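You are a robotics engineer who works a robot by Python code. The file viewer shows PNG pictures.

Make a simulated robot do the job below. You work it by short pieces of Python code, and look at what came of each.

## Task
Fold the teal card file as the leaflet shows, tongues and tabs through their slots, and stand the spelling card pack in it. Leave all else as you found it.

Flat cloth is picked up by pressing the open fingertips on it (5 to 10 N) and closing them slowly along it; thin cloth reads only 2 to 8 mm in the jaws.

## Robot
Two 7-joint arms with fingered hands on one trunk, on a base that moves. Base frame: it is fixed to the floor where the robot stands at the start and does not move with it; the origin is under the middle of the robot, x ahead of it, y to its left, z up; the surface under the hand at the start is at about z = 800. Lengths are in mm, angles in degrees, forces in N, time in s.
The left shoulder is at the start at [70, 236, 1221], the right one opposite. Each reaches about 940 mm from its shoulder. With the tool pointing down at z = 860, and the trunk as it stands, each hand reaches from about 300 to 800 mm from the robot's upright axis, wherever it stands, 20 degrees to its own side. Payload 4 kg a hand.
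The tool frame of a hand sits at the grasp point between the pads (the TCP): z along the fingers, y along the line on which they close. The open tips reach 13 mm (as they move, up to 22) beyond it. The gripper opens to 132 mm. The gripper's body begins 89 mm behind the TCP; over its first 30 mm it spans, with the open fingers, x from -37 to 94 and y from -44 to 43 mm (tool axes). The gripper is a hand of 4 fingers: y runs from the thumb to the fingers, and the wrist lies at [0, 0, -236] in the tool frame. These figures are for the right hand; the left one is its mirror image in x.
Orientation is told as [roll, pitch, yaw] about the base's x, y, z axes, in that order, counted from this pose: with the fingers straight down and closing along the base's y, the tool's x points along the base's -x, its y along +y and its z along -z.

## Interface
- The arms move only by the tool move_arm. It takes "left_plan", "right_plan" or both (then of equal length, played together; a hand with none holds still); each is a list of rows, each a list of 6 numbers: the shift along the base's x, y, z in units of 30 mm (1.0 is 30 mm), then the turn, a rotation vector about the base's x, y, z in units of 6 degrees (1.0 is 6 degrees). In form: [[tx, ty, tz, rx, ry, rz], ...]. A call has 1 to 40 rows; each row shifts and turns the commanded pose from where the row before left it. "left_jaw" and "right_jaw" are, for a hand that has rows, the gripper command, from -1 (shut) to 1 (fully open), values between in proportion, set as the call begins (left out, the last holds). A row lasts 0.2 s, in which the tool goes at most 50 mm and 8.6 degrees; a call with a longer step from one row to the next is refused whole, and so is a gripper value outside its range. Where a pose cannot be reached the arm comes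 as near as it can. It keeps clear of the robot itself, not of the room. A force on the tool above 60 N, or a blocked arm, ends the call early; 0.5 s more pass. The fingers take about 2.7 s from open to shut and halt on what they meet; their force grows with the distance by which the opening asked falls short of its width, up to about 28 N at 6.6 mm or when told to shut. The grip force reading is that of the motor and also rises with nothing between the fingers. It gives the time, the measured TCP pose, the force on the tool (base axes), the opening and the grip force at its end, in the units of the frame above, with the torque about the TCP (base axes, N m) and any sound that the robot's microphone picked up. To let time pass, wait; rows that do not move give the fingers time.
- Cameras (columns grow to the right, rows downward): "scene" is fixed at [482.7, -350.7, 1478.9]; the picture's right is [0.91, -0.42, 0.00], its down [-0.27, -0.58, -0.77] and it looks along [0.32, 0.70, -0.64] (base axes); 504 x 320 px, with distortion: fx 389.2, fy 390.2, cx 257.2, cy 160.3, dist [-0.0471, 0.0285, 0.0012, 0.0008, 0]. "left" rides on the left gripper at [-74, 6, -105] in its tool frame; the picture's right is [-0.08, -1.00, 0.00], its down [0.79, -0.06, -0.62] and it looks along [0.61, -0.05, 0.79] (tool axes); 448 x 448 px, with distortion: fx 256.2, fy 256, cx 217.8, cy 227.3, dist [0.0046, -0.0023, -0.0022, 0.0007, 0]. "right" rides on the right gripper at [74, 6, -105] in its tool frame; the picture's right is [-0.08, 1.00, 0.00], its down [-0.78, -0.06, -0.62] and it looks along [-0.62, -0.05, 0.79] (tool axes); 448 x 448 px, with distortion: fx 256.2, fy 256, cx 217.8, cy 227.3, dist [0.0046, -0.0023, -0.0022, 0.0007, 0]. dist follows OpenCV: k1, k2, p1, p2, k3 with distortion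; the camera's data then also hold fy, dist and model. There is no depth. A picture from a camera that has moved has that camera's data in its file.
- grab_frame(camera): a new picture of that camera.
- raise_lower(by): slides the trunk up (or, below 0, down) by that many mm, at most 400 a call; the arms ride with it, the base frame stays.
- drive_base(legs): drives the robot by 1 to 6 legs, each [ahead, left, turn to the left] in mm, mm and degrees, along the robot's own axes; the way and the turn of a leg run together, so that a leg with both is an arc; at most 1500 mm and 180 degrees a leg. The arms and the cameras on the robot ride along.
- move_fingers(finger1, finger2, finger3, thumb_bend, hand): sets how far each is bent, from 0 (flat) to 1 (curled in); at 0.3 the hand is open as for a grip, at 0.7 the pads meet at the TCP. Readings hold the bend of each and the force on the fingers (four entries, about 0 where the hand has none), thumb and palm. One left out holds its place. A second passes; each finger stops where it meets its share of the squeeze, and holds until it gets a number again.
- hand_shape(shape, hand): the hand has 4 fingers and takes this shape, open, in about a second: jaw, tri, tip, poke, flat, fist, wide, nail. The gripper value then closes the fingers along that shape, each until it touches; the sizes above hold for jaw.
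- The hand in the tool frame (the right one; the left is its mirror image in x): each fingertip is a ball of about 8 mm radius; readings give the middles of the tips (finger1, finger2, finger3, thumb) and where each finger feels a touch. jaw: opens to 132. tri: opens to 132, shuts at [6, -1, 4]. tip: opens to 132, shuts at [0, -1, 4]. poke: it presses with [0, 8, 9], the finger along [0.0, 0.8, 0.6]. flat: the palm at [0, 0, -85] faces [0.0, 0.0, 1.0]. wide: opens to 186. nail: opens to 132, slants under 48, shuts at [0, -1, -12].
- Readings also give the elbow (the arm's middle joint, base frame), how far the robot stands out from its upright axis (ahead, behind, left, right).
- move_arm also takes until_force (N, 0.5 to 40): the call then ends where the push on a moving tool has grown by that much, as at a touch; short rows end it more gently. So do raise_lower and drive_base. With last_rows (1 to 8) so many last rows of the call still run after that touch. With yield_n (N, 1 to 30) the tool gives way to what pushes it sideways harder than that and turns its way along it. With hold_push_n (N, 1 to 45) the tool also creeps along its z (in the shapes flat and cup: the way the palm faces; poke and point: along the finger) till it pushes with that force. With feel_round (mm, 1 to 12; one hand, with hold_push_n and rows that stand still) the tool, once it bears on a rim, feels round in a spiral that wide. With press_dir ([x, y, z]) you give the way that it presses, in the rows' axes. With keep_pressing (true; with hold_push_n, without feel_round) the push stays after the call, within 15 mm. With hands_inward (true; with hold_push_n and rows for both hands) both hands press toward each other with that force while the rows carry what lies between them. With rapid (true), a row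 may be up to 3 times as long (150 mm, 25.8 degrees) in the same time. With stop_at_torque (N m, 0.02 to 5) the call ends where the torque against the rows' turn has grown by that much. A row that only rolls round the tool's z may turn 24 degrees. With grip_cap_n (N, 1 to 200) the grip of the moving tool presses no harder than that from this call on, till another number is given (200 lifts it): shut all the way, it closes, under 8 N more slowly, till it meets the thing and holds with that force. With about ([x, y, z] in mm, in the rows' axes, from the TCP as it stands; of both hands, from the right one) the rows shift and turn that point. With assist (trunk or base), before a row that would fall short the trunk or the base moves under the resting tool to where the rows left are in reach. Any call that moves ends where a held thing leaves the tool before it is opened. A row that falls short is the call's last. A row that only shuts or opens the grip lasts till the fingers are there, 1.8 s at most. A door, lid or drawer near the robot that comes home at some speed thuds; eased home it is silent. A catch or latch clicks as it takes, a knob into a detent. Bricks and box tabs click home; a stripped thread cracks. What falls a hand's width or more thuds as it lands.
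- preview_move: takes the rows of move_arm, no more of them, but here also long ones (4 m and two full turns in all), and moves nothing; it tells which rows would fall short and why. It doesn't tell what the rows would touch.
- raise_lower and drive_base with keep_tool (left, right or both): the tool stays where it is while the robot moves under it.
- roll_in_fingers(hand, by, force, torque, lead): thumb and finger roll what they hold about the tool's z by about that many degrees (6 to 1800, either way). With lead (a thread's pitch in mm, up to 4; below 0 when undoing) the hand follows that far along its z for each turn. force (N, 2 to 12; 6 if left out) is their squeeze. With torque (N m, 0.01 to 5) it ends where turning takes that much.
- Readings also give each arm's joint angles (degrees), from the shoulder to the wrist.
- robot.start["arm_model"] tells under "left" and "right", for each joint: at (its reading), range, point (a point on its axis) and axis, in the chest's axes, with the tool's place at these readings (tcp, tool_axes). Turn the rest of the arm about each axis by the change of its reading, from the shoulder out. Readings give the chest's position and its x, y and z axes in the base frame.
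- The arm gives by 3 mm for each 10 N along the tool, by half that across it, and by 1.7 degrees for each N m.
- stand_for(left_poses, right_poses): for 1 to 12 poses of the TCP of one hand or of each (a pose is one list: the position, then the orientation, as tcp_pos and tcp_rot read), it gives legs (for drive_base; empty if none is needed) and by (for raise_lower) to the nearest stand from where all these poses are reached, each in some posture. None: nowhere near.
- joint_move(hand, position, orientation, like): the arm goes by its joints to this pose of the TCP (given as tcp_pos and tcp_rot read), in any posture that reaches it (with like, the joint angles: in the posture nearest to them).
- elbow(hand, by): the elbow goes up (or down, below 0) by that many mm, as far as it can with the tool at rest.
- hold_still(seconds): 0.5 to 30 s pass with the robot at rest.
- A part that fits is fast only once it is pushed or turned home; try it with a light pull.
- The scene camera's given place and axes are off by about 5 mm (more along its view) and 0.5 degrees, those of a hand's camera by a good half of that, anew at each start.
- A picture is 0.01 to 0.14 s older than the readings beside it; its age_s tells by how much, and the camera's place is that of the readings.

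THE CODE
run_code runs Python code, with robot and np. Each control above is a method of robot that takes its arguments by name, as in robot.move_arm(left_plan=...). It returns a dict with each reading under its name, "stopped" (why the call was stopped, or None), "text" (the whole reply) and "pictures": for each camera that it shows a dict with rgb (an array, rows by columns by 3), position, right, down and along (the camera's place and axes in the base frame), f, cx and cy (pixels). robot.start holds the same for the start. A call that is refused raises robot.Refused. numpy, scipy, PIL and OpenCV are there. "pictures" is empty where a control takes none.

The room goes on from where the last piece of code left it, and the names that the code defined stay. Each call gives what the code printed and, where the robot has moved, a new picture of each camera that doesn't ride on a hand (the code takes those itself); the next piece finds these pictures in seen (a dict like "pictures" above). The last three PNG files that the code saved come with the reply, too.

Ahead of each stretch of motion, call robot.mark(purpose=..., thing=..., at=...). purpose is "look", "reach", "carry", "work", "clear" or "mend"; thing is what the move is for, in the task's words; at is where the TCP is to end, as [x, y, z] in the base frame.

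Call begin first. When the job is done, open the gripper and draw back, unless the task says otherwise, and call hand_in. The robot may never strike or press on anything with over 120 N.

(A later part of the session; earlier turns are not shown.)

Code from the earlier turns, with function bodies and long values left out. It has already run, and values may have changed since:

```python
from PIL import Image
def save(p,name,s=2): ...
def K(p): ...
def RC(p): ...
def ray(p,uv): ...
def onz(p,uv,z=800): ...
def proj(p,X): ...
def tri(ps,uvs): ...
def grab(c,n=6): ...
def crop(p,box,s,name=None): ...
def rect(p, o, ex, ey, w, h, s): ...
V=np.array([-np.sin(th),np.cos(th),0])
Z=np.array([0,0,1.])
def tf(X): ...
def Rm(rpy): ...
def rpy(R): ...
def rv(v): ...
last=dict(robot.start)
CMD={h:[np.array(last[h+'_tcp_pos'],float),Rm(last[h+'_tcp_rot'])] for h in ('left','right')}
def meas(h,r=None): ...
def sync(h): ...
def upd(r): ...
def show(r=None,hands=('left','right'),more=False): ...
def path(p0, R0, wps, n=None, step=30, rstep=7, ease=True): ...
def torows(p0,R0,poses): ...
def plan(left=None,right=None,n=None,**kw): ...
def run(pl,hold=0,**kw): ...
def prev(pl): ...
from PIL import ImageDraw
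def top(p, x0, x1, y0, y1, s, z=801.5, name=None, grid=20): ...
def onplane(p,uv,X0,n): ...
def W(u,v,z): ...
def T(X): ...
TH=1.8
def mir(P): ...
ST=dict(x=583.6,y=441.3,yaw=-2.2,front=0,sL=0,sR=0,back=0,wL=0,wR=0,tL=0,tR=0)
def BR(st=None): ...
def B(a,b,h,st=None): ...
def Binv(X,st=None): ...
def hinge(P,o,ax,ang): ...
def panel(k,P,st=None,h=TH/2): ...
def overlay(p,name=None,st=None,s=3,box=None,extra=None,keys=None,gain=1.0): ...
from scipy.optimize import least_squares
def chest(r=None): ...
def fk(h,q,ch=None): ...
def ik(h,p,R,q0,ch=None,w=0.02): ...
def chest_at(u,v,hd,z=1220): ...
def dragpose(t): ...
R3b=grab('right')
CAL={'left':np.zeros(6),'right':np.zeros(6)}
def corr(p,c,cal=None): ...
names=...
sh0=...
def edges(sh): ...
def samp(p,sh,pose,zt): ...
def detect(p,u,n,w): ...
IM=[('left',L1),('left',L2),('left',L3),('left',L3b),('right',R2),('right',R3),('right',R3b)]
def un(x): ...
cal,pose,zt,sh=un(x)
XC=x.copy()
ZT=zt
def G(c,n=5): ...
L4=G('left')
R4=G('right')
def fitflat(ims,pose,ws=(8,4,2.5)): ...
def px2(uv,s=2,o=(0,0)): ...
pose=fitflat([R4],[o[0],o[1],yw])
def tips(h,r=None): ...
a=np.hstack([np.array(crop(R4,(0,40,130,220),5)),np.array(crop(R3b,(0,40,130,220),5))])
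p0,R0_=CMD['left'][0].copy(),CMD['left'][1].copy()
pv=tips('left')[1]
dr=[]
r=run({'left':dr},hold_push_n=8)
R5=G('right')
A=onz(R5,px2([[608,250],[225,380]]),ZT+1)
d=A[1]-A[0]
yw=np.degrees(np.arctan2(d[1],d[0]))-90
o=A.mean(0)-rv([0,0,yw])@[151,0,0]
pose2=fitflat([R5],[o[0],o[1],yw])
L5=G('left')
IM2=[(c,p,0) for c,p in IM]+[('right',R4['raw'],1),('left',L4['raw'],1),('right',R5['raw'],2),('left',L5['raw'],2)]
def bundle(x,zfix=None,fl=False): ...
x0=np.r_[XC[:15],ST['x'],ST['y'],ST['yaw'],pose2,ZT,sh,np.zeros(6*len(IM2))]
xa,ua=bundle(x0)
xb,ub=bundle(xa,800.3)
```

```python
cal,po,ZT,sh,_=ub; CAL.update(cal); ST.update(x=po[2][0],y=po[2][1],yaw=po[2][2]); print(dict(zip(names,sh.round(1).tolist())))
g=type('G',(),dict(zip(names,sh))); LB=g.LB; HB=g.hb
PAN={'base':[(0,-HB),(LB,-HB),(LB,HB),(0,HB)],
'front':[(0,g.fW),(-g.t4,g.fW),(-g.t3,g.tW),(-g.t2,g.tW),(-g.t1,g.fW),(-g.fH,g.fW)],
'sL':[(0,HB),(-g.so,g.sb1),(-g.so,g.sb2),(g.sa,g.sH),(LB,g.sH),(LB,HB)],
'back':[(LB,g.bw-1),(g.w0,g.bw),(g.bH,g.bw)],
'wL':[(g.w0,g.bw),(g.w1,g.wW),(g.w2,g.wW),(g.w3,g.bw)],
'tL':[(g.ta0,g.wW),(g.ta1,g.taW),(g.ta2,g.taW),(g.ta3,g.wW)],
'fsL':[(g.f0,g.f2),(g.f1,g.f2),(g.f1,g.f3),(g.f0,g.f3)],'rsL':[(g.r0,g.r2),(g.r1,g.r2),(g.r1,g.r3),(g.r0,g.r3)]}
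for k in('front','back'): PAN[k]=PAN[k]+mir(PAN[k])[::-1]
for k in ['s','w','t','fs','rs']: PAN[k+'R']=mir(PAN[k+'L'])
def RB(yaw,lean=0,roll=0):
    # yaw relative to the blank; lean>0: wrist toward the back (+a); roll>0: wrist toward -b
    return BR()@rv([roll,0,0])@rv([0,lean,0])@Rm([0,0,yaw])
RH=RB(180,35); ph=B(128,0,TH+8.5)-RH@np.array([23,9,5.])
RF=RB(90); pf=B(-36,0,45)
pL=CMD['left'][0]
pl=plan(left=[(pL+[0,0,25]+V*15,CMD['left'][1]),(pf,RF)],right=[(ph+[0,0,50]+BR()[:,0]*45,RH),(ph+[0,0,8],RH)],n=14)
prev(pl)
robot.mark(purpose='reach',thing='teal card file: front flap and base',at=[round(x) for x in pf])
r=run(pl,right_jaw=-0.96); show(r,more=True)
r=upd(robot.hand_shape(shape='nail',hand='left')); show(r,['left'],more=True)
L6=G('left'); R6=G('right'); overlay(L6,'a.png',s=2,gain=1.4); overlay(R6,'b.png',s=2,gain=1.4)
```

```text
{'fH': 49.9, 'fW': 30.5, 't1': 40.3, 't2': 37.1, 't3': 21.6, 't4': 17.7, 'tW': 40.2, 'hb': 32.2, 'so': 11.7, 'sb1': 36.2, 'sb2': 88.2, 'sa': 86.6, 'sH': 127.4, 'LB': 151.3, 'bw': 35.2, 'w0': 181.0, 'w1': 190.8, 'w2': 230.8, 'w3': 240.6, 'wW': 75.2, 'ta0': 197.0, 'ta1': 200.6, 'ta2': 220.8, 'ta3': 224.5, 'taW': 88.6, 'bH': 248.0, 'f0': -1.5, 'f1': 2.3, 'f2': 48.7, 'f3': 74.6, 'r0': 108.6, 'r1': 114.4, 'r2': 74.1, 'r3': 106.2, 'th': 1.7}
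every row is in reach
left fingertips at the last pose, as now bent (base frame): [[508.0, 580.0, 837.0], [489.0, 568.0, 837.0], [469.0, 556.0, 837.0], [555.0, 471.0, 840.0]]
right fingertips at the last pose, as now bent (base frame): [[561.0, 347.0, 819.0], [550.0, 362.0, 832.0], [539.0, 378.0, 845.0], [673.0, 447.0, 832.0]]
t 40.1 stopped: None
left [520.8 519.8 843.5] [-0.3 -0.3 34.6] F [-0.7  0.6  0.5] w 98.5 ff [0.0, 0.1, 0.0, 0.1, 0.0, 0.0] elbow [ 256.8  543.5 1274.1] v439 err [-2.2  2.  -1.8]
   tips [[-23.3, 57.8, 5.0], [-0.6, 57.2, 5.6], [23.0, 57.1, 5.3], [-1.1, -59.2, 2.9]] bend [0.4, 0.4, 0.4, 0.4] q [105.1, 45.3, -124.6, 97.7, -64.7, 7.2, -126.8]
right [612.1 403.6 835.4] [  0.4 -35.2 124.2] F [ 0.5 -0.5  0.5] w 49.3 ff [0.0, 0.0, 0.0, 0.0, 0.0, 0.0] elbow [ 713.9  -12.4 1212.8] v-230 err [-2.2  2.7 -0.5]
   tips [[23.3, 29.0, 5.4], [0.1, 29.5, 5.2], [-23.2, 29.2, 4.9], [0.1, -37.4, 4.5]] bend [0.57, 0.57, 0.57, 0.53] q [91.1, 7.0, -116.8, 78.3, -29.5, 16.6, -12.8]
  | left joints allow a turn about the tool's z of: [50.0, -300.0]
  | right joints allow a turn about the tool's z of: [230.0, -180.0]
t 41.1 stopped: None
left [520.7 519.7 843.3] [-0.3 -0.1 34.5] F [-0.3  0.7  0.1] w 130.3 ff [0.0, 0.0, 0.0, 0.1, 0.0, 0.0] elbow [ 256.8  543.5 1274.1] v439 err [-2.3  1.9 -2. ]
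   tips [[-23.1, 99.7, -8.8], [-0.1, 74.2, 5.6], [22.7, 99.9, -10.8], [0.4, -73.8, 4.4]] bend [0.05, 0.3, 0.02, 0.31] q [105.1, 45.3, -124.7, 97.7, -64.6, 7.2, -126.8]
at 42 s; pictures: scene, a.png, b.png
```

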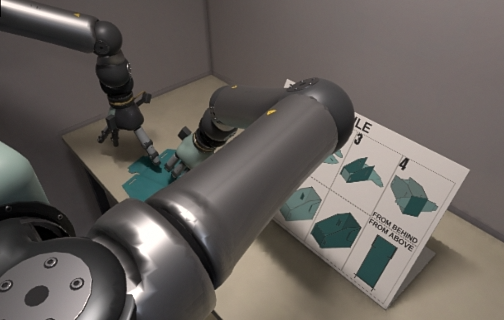

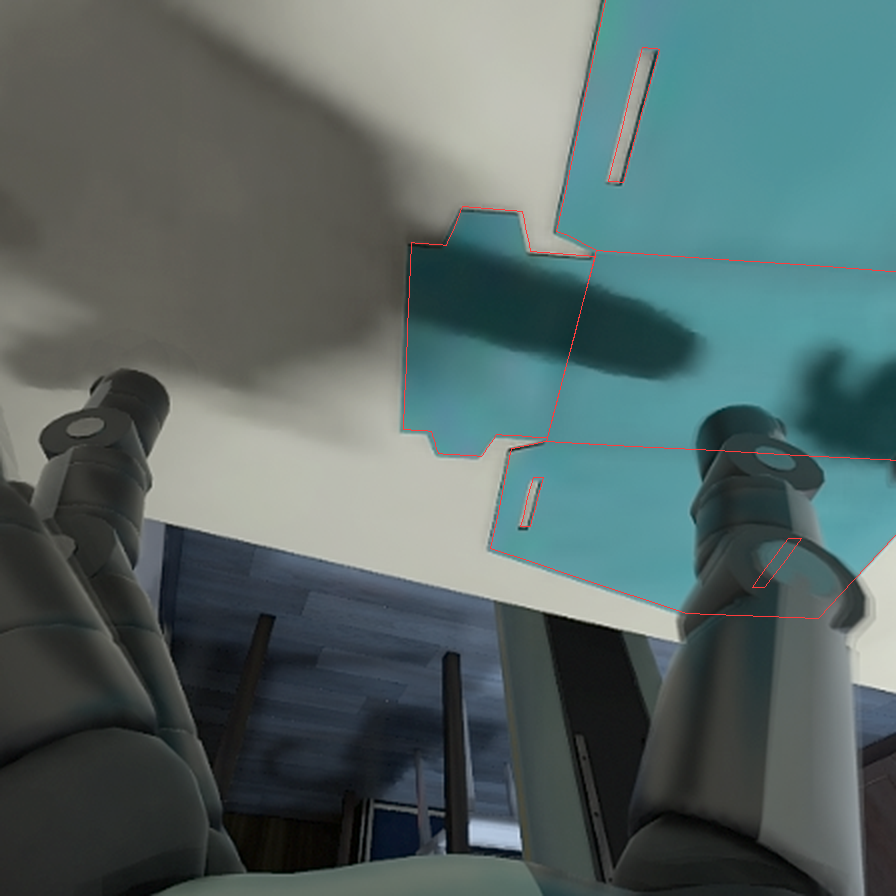

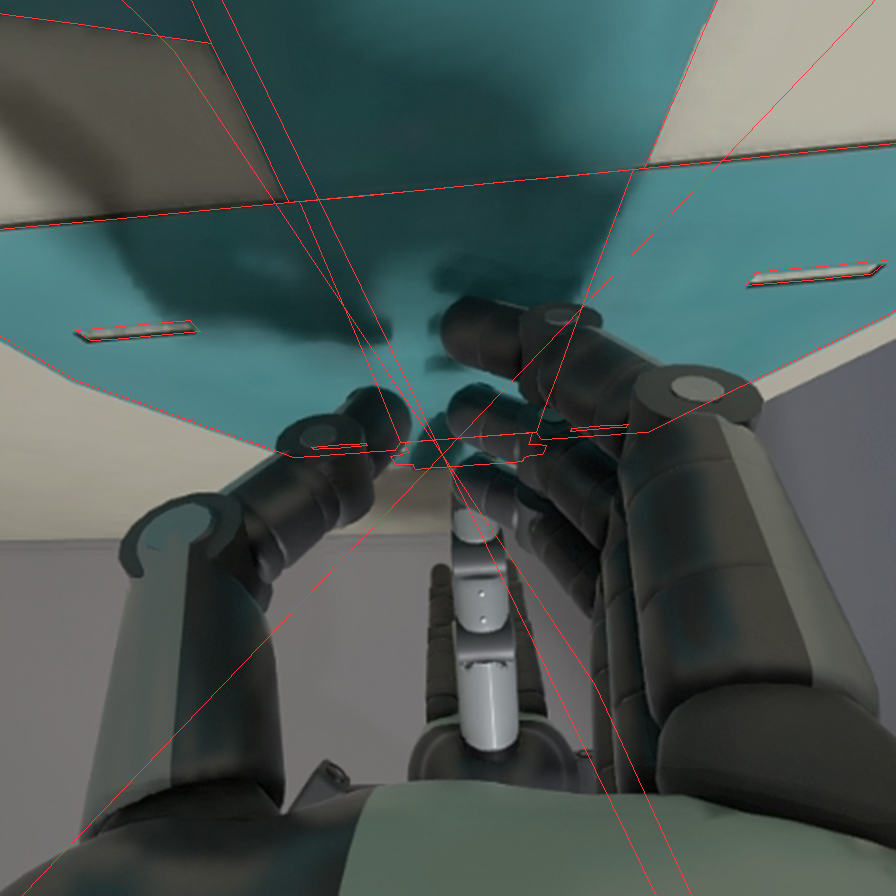

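```python
def overlay(p,name=None,st=None,s=2,box=None,extra=None,keys=None,gain=1.4):
    box=box or (0,0,p['rgb'].shape[1],p['rgb'].shape[0])
    q=dict(p); q['rgb']=(255*(p['rgb']/255.)**(1/gain)).astype(np.uint8)
    im=crop(q,box,s); d=ImageDraw.Draw(im)
    def px(X): return (proj(p,X)+.5-np.array(box[:2]))*s-.5
    for k in (keys if keys is not None else PAN):
        X=panel(k,PAN[k],st)
        for i in range(len(X)):
            Y=np.linspace(X[i],X[(i+1)%len(X)],20); c=(Y-p['position'])@RC(p).T
            ok=(c[:,2]>5)&(np.hypot(c[:,0],c[:,1])<1.6*c[:,2])
            if ok.sum()>1: d.line([tuple(u) for u in px(Y[ok])],fill=(255,60,60),width=1)
    for X in (extra if extra is not None else []):
        u=px(X)[0]; d.ellipse([u[0]-3,u[1]-3,u[0]+3,u[1]+3],outline=(255,255,0))
    if name: im.save(name)
    return im
sync('left'); sync('right'); print(last['right_fingertips'],last['right_gripper_width'])
t1=np.array(last['right_fingertips'][0])
ph=B(128,0,TH+8.5)-RH@np.array([23,9,5.])
robot.mark(purpose='reach',thing='teal card file: front flap and base',at=[round(x) for x in B(-33,0,14)])
r=run(plan(left=[(B(-33,0,16),RF)],right=[(ph+[0,0,1.5],RH)],n=9),left_jaw=2*36/132-1); show(r,more=True)
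robot.mark(purpose='work',thing='teal card file: hold the base down',at=[round(x) for x in ph])
r=run({'right':[tuple(CMD['right'])]*4},hold_push_n=13,press_dir=[0,0,-1],keep_pressing=True); show(r,more=True)
print(Binv(tips('left')),Binv(tips('right')))
L7=G('left'); R7=G('right'); overlay(L7,'a.png',box=(100,120,340,330),s=5,extra=tips('left')); overlay(R7,'b.png')
```

```text
[[23.5, 13.8, 5.1], [-0.5, 13.2, 5.4], [-22.8, 14.1, 5.6], [0.1, -24.5, 3.6]] 19.7
t 43.9 stopped: None
left [525.4 514.  814.2] [ 0.1  0.1 34.4] F [-0.3  0.1  0.6] w 41.9 ff [0.1, 0.0, 0.0, 0.0, 0.0, 0.0] elbow [ 271.2  544.5 1260.9] v436 err [ 0.7 -1.3 -2.1]
   tips [[-23.0, 102.1, -12.2], [0.1, 25.1, -10.2], [23.3, 101.1, -11.5], [-0.2, -33.2, -9.9]] bend [0.0, 0.65, 0.02, 0.42] q [101.6, 43.4, -124.9, 95.7, -62.5, 5.6, -126.5]
right [613.7 398.9 829.8] [  0.2 -34.9 125. ] F [ 0.  -0.2 -1.6] w 2.9 ff [0.0, 0.0, 0.0, 0.0, 0.1, 0.0] elbow [ 712.1  -15.4 1214. ] v-232 err [-0.6 -2.   0.4]
   tips [[23.6, 9.6, 4.1], [-0.1, 9.5, 4.6], [-22.9, 10.8, 4.9], [0.3, -11.1, 4.6]] bend [0.69, 0.69, 0.69, 0.69] q [90.9, 6.9, -117.3, 78.0, -29.5, 16.7, -13.5]
  | left joints allow a turn about the tool's z of: [50.0, -300.0]
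  | right joints allow a turn about the tool's z of: [230.0, -180.0]
t 45.0 stopped: None
left [524.  513.9 815.1] [ 0.1  0.1 34.4] F [-0.9 -0.6 -0.8] w 36.6 ff [0.0, 0.1, 0.1, 0.0, 0.1, 0.0] elbow [ 271.8  544.1 1255.6] v435 err [-0.7 -1.4 -1.2]
   tips [[-23.0, 101.5, -11.1], [-0.1, 26.5, -11.2], [22.7, 102.4, -11.8], [-0.7, -27.6, -12.2]] bend [0.01, 0.63, 0.01, 0.46] q [101.5, 43.3, -125.0, 95.5, -62.4, 5.7, -126.6]
right [613.4 399.6 828.3] [  0.3 -34.8 124.7] F [-1.6 -4.3 15.4] w 3.0 ff [14.9, 0.0, 0.0, 0.0, 0.0, 0.1] elbow [ 708.3   -9.6 1209.9] v-226 err [0. 0. 0.]
   tips [[22.6, 8.2, 3.9], [-0.1, 9.5, 4.6], [-22.9, 10.8, 4.9], [0.3, -11.1, 4.6]] bend [0.7, 0.69, 0.69, 0.69] q [90.5, 6.3, -117.3, 77.1, -29.6, 17.1, -13.7]
  | right joints allow a turn about the tool's z of: [230.0, -180.0]
[[-133.7   21.9   26. ]
 [ -58.7   -1.2   26. ]
 [-134.7  -23.8   26.8]
 [  -4.6   -0.7   27. ]] [[129.   -0.7  11.9]
 [109.9  -2.   24.3]
 [ 91.1  -3.4  37.1]
 [110.2  18.6  24. ]]
at 45 s; pictures: scene, a.png, b.png
```

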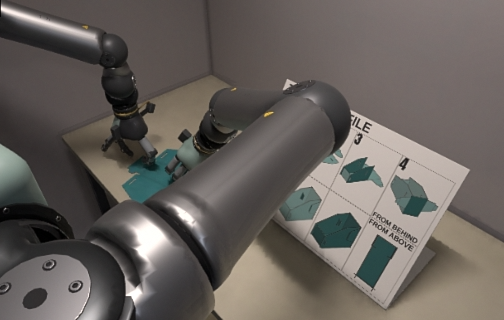

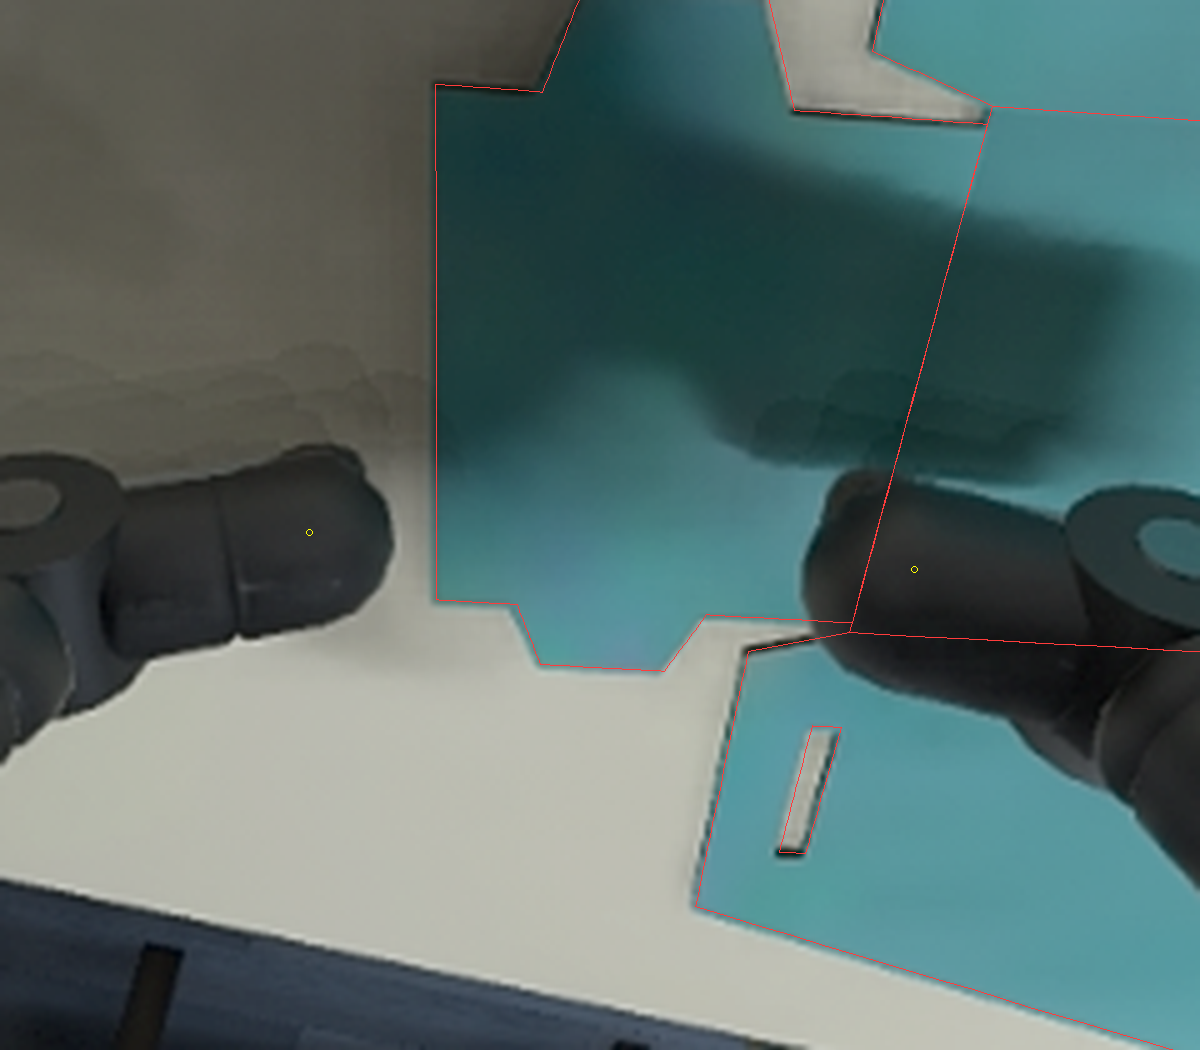

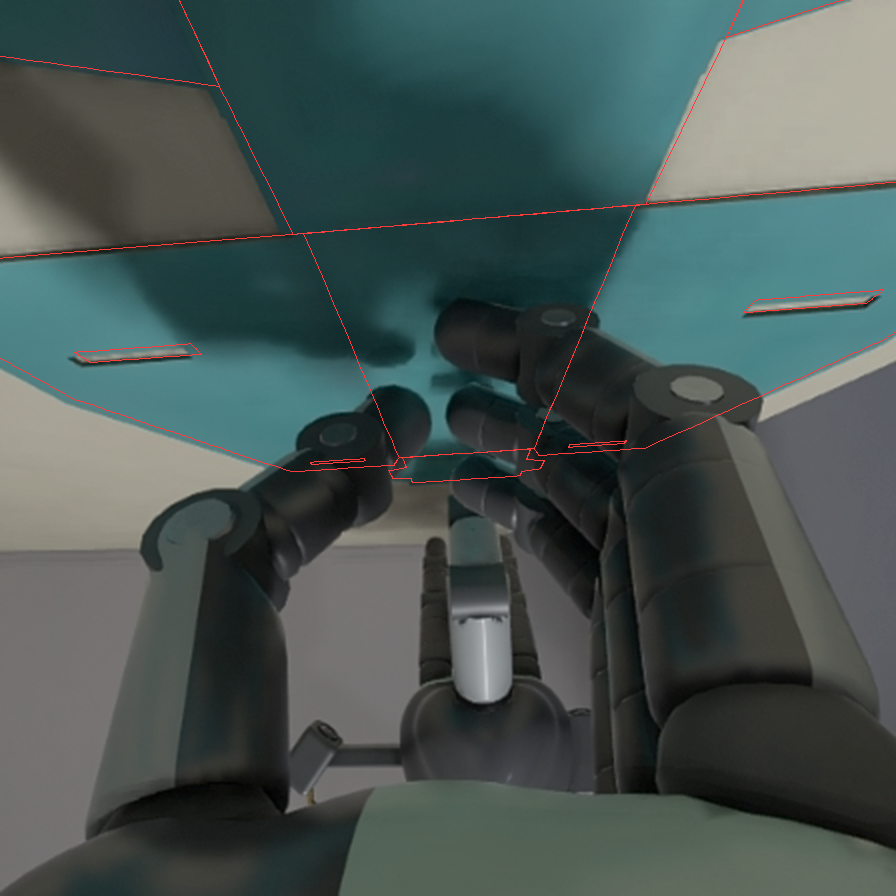

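```python
sync('left')
def ftip(h,i,r=None): return np.array((r or last)[h+'_fingertips'][i],float)
NF=np.array([0,26.5,-11.5])
RF1=RB(90,-1.2)
def tcp_for(X,R,t): return X-R@t
robot.mark(purpose='reach',thing='teal card file: front flap',at=[round(x) for x in tcp_for(B(-61,0,10),RF1,NF)])
r=run(plan(left=[(tcp_for(B(-61,0,15),RF1,NF),RF1)],n=2))
r=run(plan(left=[(tcp_for(B(-61,0,5),RF1,NF),RF1)],n=8,ease=False),until_force=2.5); show(r,more=True)
r=run({'left':[tuple(CMD['left'])]*3},hold_push_n=3); show(r,more=True)
print(Binv(tips('left')))
L8=G('left'); overlay(L8,'a.png',box=(100,120,340,330),s=5,extra=tips('left'),keys=[])
```

```text
t 48.5 stopped: stopped in row 8 (left hand): the force on the tool changed by as much as was asked; the commanded pose now lies on the row's line, as far along as the tool got
left [524.6 518.1 799.4] [-1.   0.1 34.4] F [ 1.1 -0.8  0.4] w 36.5 ff [0.3, 0.0, 0.0, 0.1, 0.2, 0.0] elbow [ 268.9  543.9 1243.8] v436 err [0. 0. 0.]
   tips [[-23.1, 100.8, -11.4], [-0.1, 26.5, -11.2], [22.7, 102.4, -11.8], [0.0, -28.3, -12.9]] bend [0.01, 0.63, 0.01, 0.46] q [99.4, 43.5, -125.1, 93.5, -60.1, 5.7, -128.4]
right [613.8 401.1 828.7] [  0.2 -34.6 124.9] F [ 0.4 -3.5 12.7] w 2.5 ff [12.3, 0.1, 0.1, 0.0, 0.0, 0.0] elbow [ 713.    -6.3 1211. ] v-224 err [0.4 1.5 0.4]
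   tips [[22.4, 9.0, 5.2], [-0.1, 9.5, 4.6], [-22.9, 10.8, 4.9], [0.3, -11.1, 4.6]] bend [0.69, 0.69, 0.69, 0.69] q [90.7, 6.4, -117.3, 77.2, -29.7, 17.1, -13.7]
  | left joints allow a turn about the tool's z of: [50.0, -310.0]
  | stopped in row 8 (left hand): the force on the tool changed by as much as was asked; the commanded pose now lies on the row's line, as far along as the tool got
t 49.2 stopped: None
left [524.9 518.4 798.9] [-1.   0.  34.4] F [ 0.8 -0.3  3.8] w 36.5 ff [0.6, 0.1, 0.0, 0.0, 2.4, 0.0] elbow [ 269.5  541.9 1245. ] v434 err [0. 0. 0.]
   tips [[-22.6, 102.0, -10.8], [-0.1, 26.5, -11.2], [22.7, 102.4, -11.8], [0.4, -27.0, -12.6]] bend [0.01, 0.63, 0.01, 0.46] q [99.3, 43.5, -125.1, 93.4, -60.0, 5.6, -128.4]
right [613.9 401.  828.9] [  0.2 -34.8 124.9] F [-0.2 -2.5 11.3] w 2.4 ff [12.4, 0.0, 0.0, 0.0, 0.0, 0.1] elbow [ 713.    -6.3 1211. ] v-224 err [0.5 1.4 0.6]
   tips [[22.4, 9.0, 5.2], [-0.1, 9.5, 4.6], [-22.9, 10.8, 4.9], [0.3, -11.1, 4.6]] bend [0.69, 0.69, 0.69, 0.69] q [90.7, 6.4, -117.3, 77.2, -29.7, 17.1, -13.7]
  | left joints allow a turn about the tool's z of: [50.0, -310.0]
[[-137.6   24.7    7.6]
 [ -62.1    2.1    9.3]
 [-138.1  -20.6    8.6]
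 [  -8.7    1.5   11.7]]
at 49 s; pictures: scene, a.png
```

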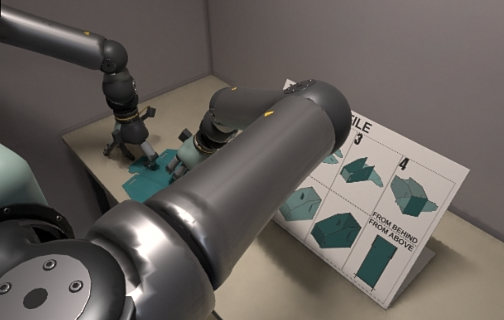

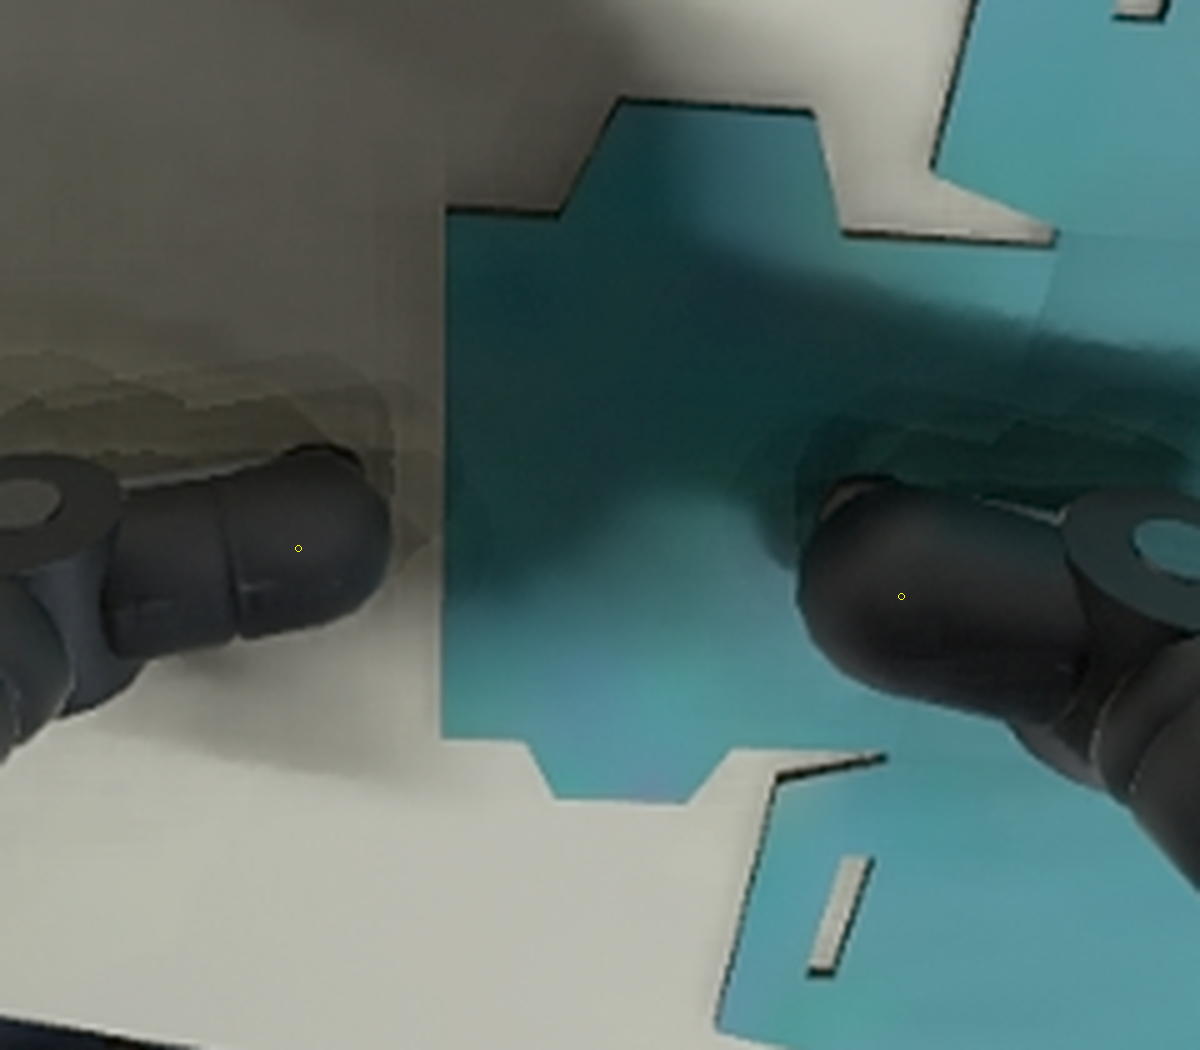

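```python
A_=lambda: BR()[:,0]
Bv=lambda: BR()[:,1]
robot.mark(purpose='work',thing='teal card file: lift the front flap',at=[round(x) for x in CMD['left'][0]+A_()*9])
p0,R0_=CMD['left']
r=run({'left':[(p0,R0_)]*2+[(p0+A_()*d,R0_) for d in (1.5,3,4.5,6,7.5,9)]},hold=2,hold_push_n=6); show(r,more=True)
print(Binv(tips('left')))
L8=G('left'); overlay(L8,'a.png',box=(100,120,340,330),s=5,extra=tips('left'),keys=['front','base'])
```

```text
t 51.5 stopped: None
left [530.3 511.8 798.5] [-1.2  0.1 34.6] F [-2.2  4.2  7.1] w 37.0 ff [0.2, 2.7, 0.1, 0.0, 4.6, 0.1] elbow [ 276.7  543.6 1245.9] v433 err [0. 0. 0.]
   tips [[-23.2, 102.3, -12.2], [0.0, 27.5, -9.0], [22.7, 102.4, -11.8], [-0.8, -28.3, -12.9]] bend [0.01, 0.63, 0.01, 0.46] q [99.0, 42.6, -124.6, 93.3, -60.2, 5.6, -127.5]
right [613.9 401.  828.9] [  0.3 -34.7 125. ] F [ 0.2 -1.  12.2] w 2.4 ff [11.9, 0.0, 0.1, 0.0, 0.1, 0.0] elbow [ 713.    -6.3 1211. ] v-224 err [0.5 1.4 0.6]
   tips [[22.4, 9.0, 5.2], [-0.1, 9.5, 4.6], [-22.9, 10.8, 4.9], [0.3, -11.1, 4.6]] bend [0.69, 0.69, 0.69, 0.69] q [90.7, 6.4, -117.3, 77.1, -29.7, 17.1, -13.7]
  | left joints allow a turn about the tool's z of: [50.0, -310.0]
[[-129.5   25.7    8.2]
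 [ -54.6    2.6    6.6]
 [-129.5  -20.2    7.9]
 [   1.1    3.5   11.7]]
at 52 s; pictures: scene, a.png
```

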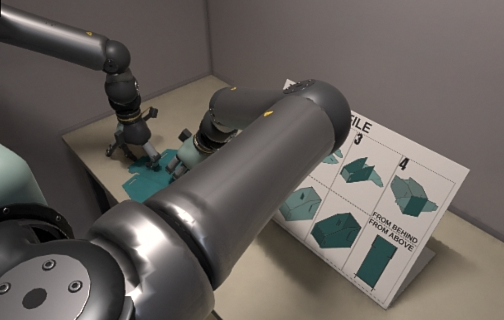

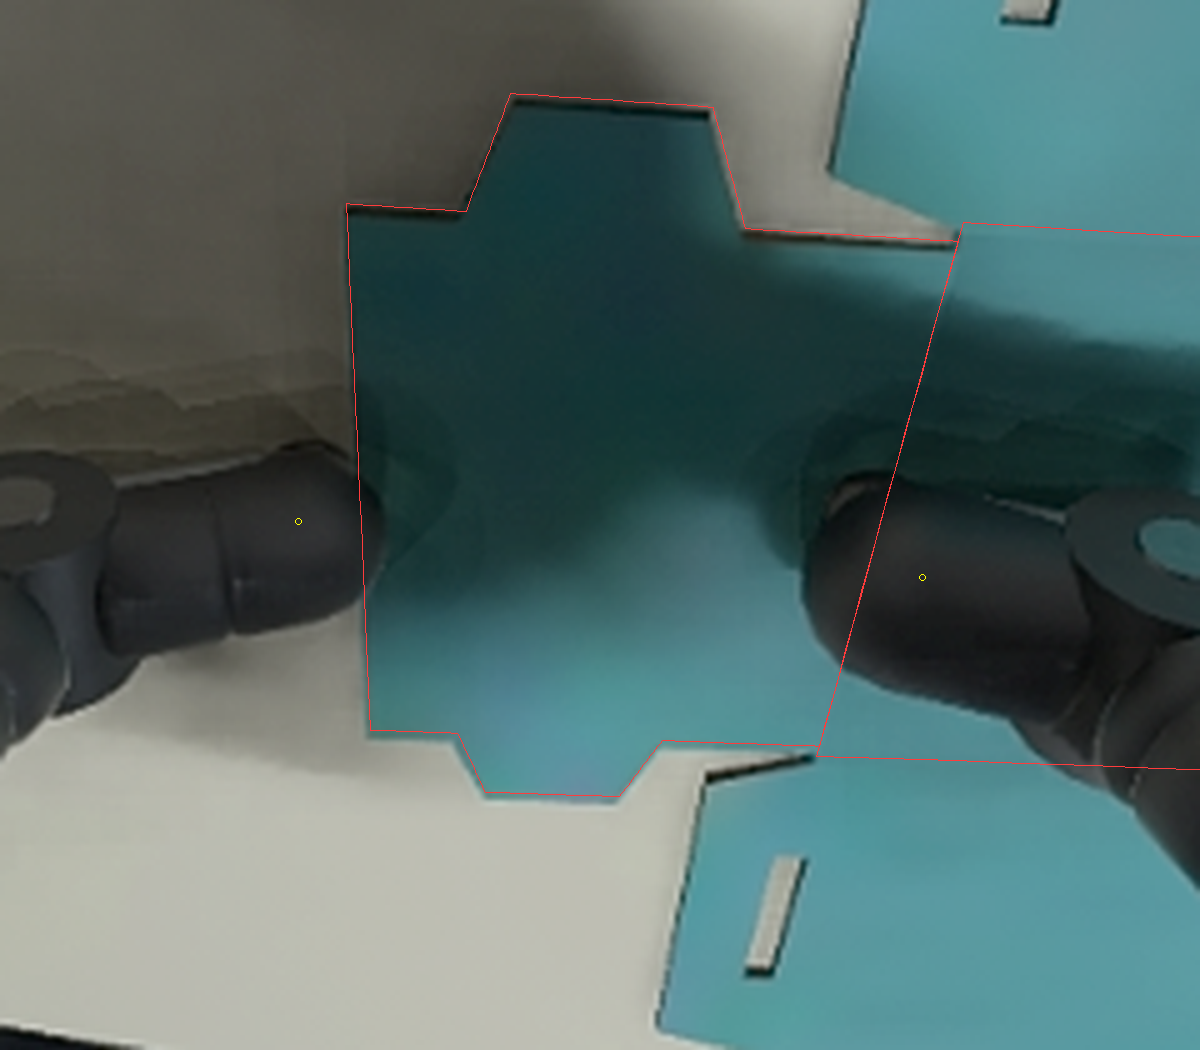

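```python
p0,R0_=CMD['left'][0].copy(),CMD['left'][1].copy()
PF0=p0.copy(); RF2=R0_.copy()
def farc(deg,dr=0.8):
    t=np.radians(deg); rr=49.5-dr
    return PF0+A_()*(49.5-rr*np.cos(t))+Z*(rr*np.sin(t)+2.0)
robot.mark(purpose='work',thing='teal card file: fold the front flap up',at=[round(x) for x in farc(100)])
r=run({'left':[(farc(d),RF2) for d in (0,2,5,9,13,17,20)]},hold=2); show(r,more=True)
print(Binv(tips('left')))
L8=G('left'); overlay(L8,'a.png',box=(100,100,340,330),s=5,st=dict(ST,front=20),keys=['front','base'])
```

```text
t 53.5 stopped: None
left [530.7 509.1 814.7] [-1.1  0.2 34.5] F [-1.3  1.7  0.1] w 37.2 ff [0.0, 3.4, 0.0, 0.0, 0.0, 0.1] elbow [ 274.   542.7 1255.6] v433 err [-1.7  0.4 -2.5]
   tips [[-23.0, 102.6, -11.4], [-0.2, 26.7, -11.0], [22.7, 102.4, -11.8], [-0.8, -28.3, -12.9]] bend [0.01, 0.63, 0.01, 0.47] q [100.8, 43.0, -123.9, 94.8, -62.1, 6.3, -126.7]
right [614.  401.1 828.9] [  0.3 -34.7 125. ] F [ 0.2 -2.4 12.8] w 2.4 ff [12.7, 0.0, 0.0, 0.0, 0.1, 0.0] elbow [ 712.4   -8.1 1213. ] v-225 err [0.6 1.5 0.6]
   tips [[22.4, 9.0, 5.2], [-0.1, 9.5, 4.6], [-22.9, 10.8, 4.9], [0.3, -11.1, 4.6]] bend [0.69, 0.69, 0.69, 0.69] q [90.7, 6.4, -117.3, 77.2, -29.7, 17.1, -13.7]
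  | left joints allow a turn about the tool's z of: [50.0, -300.0]
[[-127.3   24.5   23.7]
 [ -51.4    1.7   24.9]
 [-127.1  -21.2   24.3]
 [   3.6    2.3   27.8]]
at 54 s; pictures: scene, a.png
```

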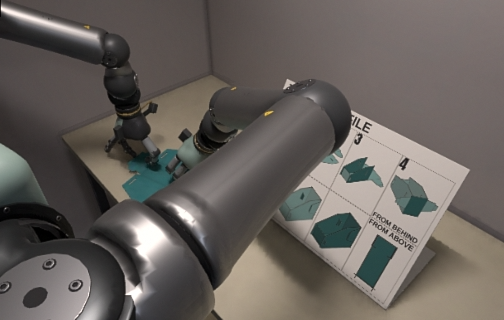

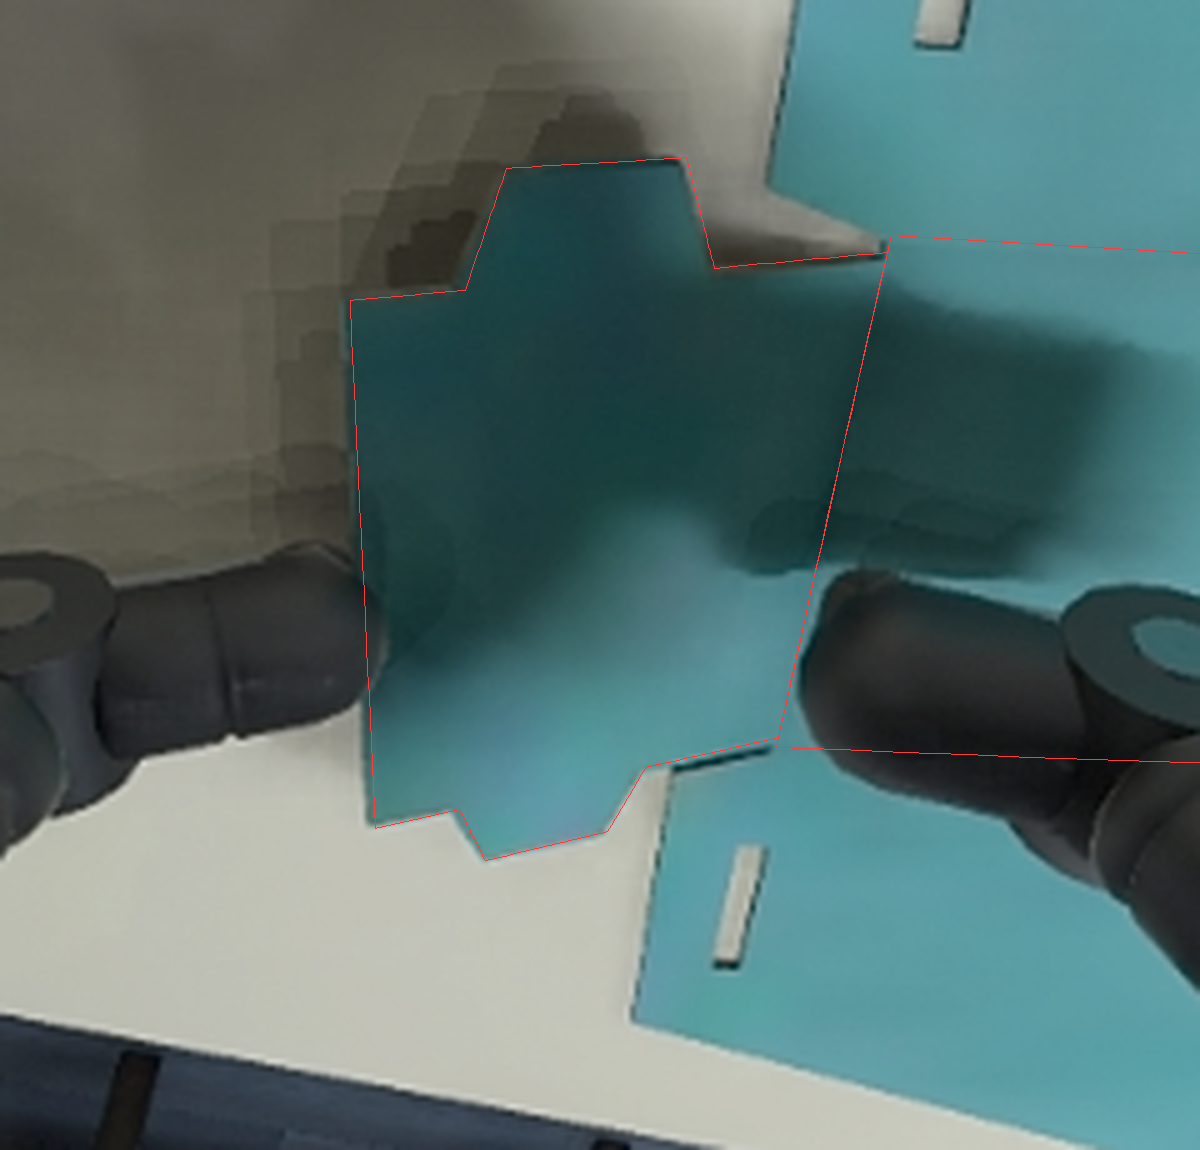

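```python
r=run({'left':[(farc(d,0.8+(d-20)/45*0.6),RF2) for d in (23,28,34,40,46,52,58,62,65)]},hold=2); show(r,more=True)
print(Binv(tips('left')))
L8=G('left'); overlay(L8,'a.png',box=(100,100,340,330),s=5,st=dict(ST,front=65),keys=['front','base'])
```

```text
t 55.9 stopped: None
left [546.8 487.2 843.6] [-0.9  0.1 34.4] F [-2.5  2.6  5.6] w 35.0 ff [0.1, 6.5, 0.0, 0.1, 0.0, 0.0] elbow [ 284.7  535.4 1270.3] v423 err [-0.  -0.6 -0.5]
   tips [[-23.0, 102.6, -11.4], [-0.8, 24.7, -10.8], [22.7, 102.4, -11.8], [0.5, -27.2, -12.8]] bend [0.01, 0.64, 0.01, 0.46] q [103.1, 40.9, -121.6, 96.8, -65.3, 7.5, -122.9]
right [614.  401.1 828.9] [  0.2 -34.7 125. ] F [ 0.9 -2.2 12.7] w 2.4 ff [12.4, 0.0, 0.0, 0.0, 0.0, 0.1] elbow [ 709.8  -10.4 1209.5] v-227 err [0.6 1.5 0.6]
   tips [[22.4, 9.0, 5.2], [-0.1, 9.5, 4.6], [-22.9, 10.8, 4.9], [0.3, -11.1, 4.6]] bend [0.69, 0.69, 0.69, 0.69] q [90.7, 6.4, -117.3, 77.1, -29.6, 17.1, -13.7]
  | left joints allow a turn about the tool's z of: [50.0, -300.0]
[[-100.    25.5   53. ]
 [ -22.2    3.1   53.7]
 [ -99.9  -20.2   53.5]
 [  29.7    1.7   56.5]]
at 56 s; pictures: scene, a.png
```

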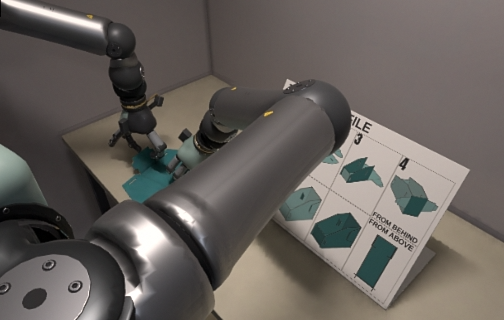

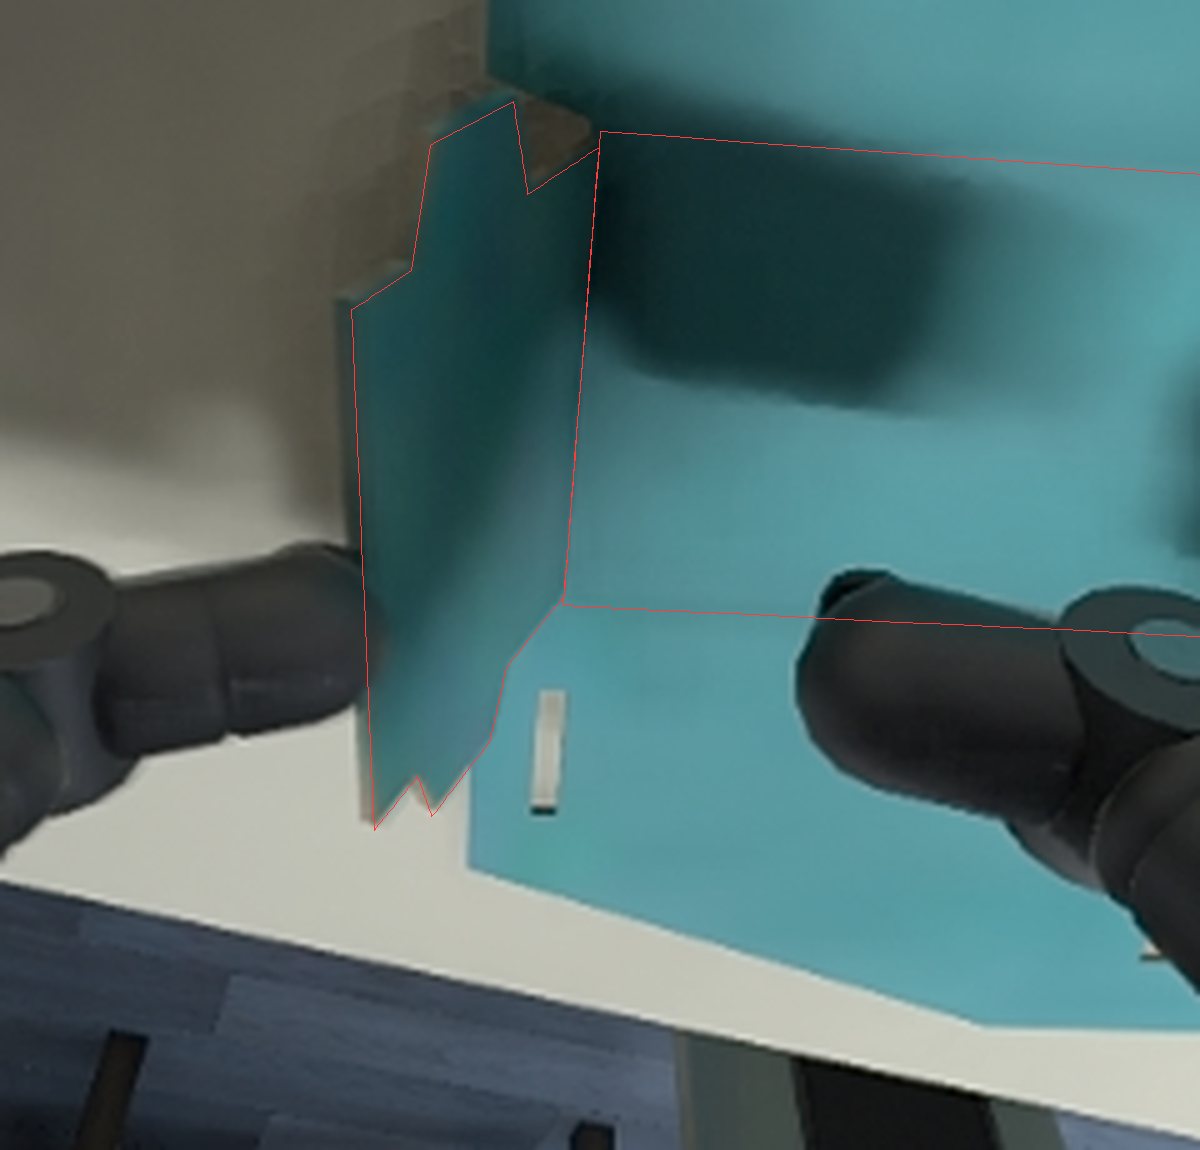

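```python
r=run({'left':[(farc(d,1.4-min(1,(d-65)/15)*1.0),RF2) for d in (68,74,81,88,95,101,104,106)]},hold=2); show(r,more=True)
print(Binv(tips('left')))
L8=G('left',3); overlay(L8,'a.png',box=(80,80,400,330),s=4,st=dict(ST,front=106),keys=['front','base'])
r=run({'left':[(farc(d,dr),RF2) for d,dr in ((104,0),(99,-.6),(92,-.8),(84,-.8),(77,-.8),(73,-.8))]},hold=2); show(r,['left'])
L9=G('left'); overlay(L9,'b.png',box=(80,80,400,330),s=4,st=dict(ST,front=90),keys=['front','base'])
```

```text
t 58.3 stopped: None
left [566.4 457.9 846.3] [-1.   0.1 34.4] F [ 0.4 -0.8  2.4] w 35.6 ff [0.1, 2.9, 0.0, 0.0, 0.0, 0.0] elbow [ 309.   528.2 1267. ] v408 err [ 0.4 -2.  -1.4]
   tips [[-23.0, 102.6, -11.4], [-0.3, 25.3, -10.7], [22.7, 102.4, -11.8], [0.5, -27.2, -12.8]] bend [0.01, 0.64, 0.01, 0.46] q [102.1, 37.0, -119.6, 96.8, -65.9, 7.4, -118.8]
right [614.1 401.1 829. ] [  0.1 -34.7 124.9] F [ 0.  -1.7 12.2] w 2.4 ff [12.1, 0.1, 0.0, 0.1, 0.1, 0.0] elbow [ 709.8  -10.4 1209.5] v-227 err [0.7 1.5 0.7]
   tips [[22.4, 9.0, 5.2], [-0.1, 9.5, 4.6], [-22.9, 10.8, 4.9], [0.3, -11.1, 4.6]] bend [0.69, 0.69, 0.69, 0.69] q [90.7, 6.4, -117.3, 77.2, -29.6, 17.1, -13.7]
  | left joints allow a turn about the tool's z of: [60.0, -290.0]
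[[-64.8  25.1  55.6]
 [ 12.4   2.2  56.3]
 [-64.7 -20.6  56.1]
 [ 64.9   1.3  59.3]]
t 60.1 stopped: None
left [550.3 480.9 846.9] [-1.   0.1 34.4] F [0.  1.3 2.3] w 36.5 ff [0.0, 2.3, 0.0, 0.0, 0.0, 0.0] elbow [ 283.5  538.2 1266.9] v426 err [ 0.3 -2.2 -1.7]
  | left joints allow a turn about the tool's z of: [60.0, -300.0]
at 60 s; pictures: scene, a.png, b.png
```

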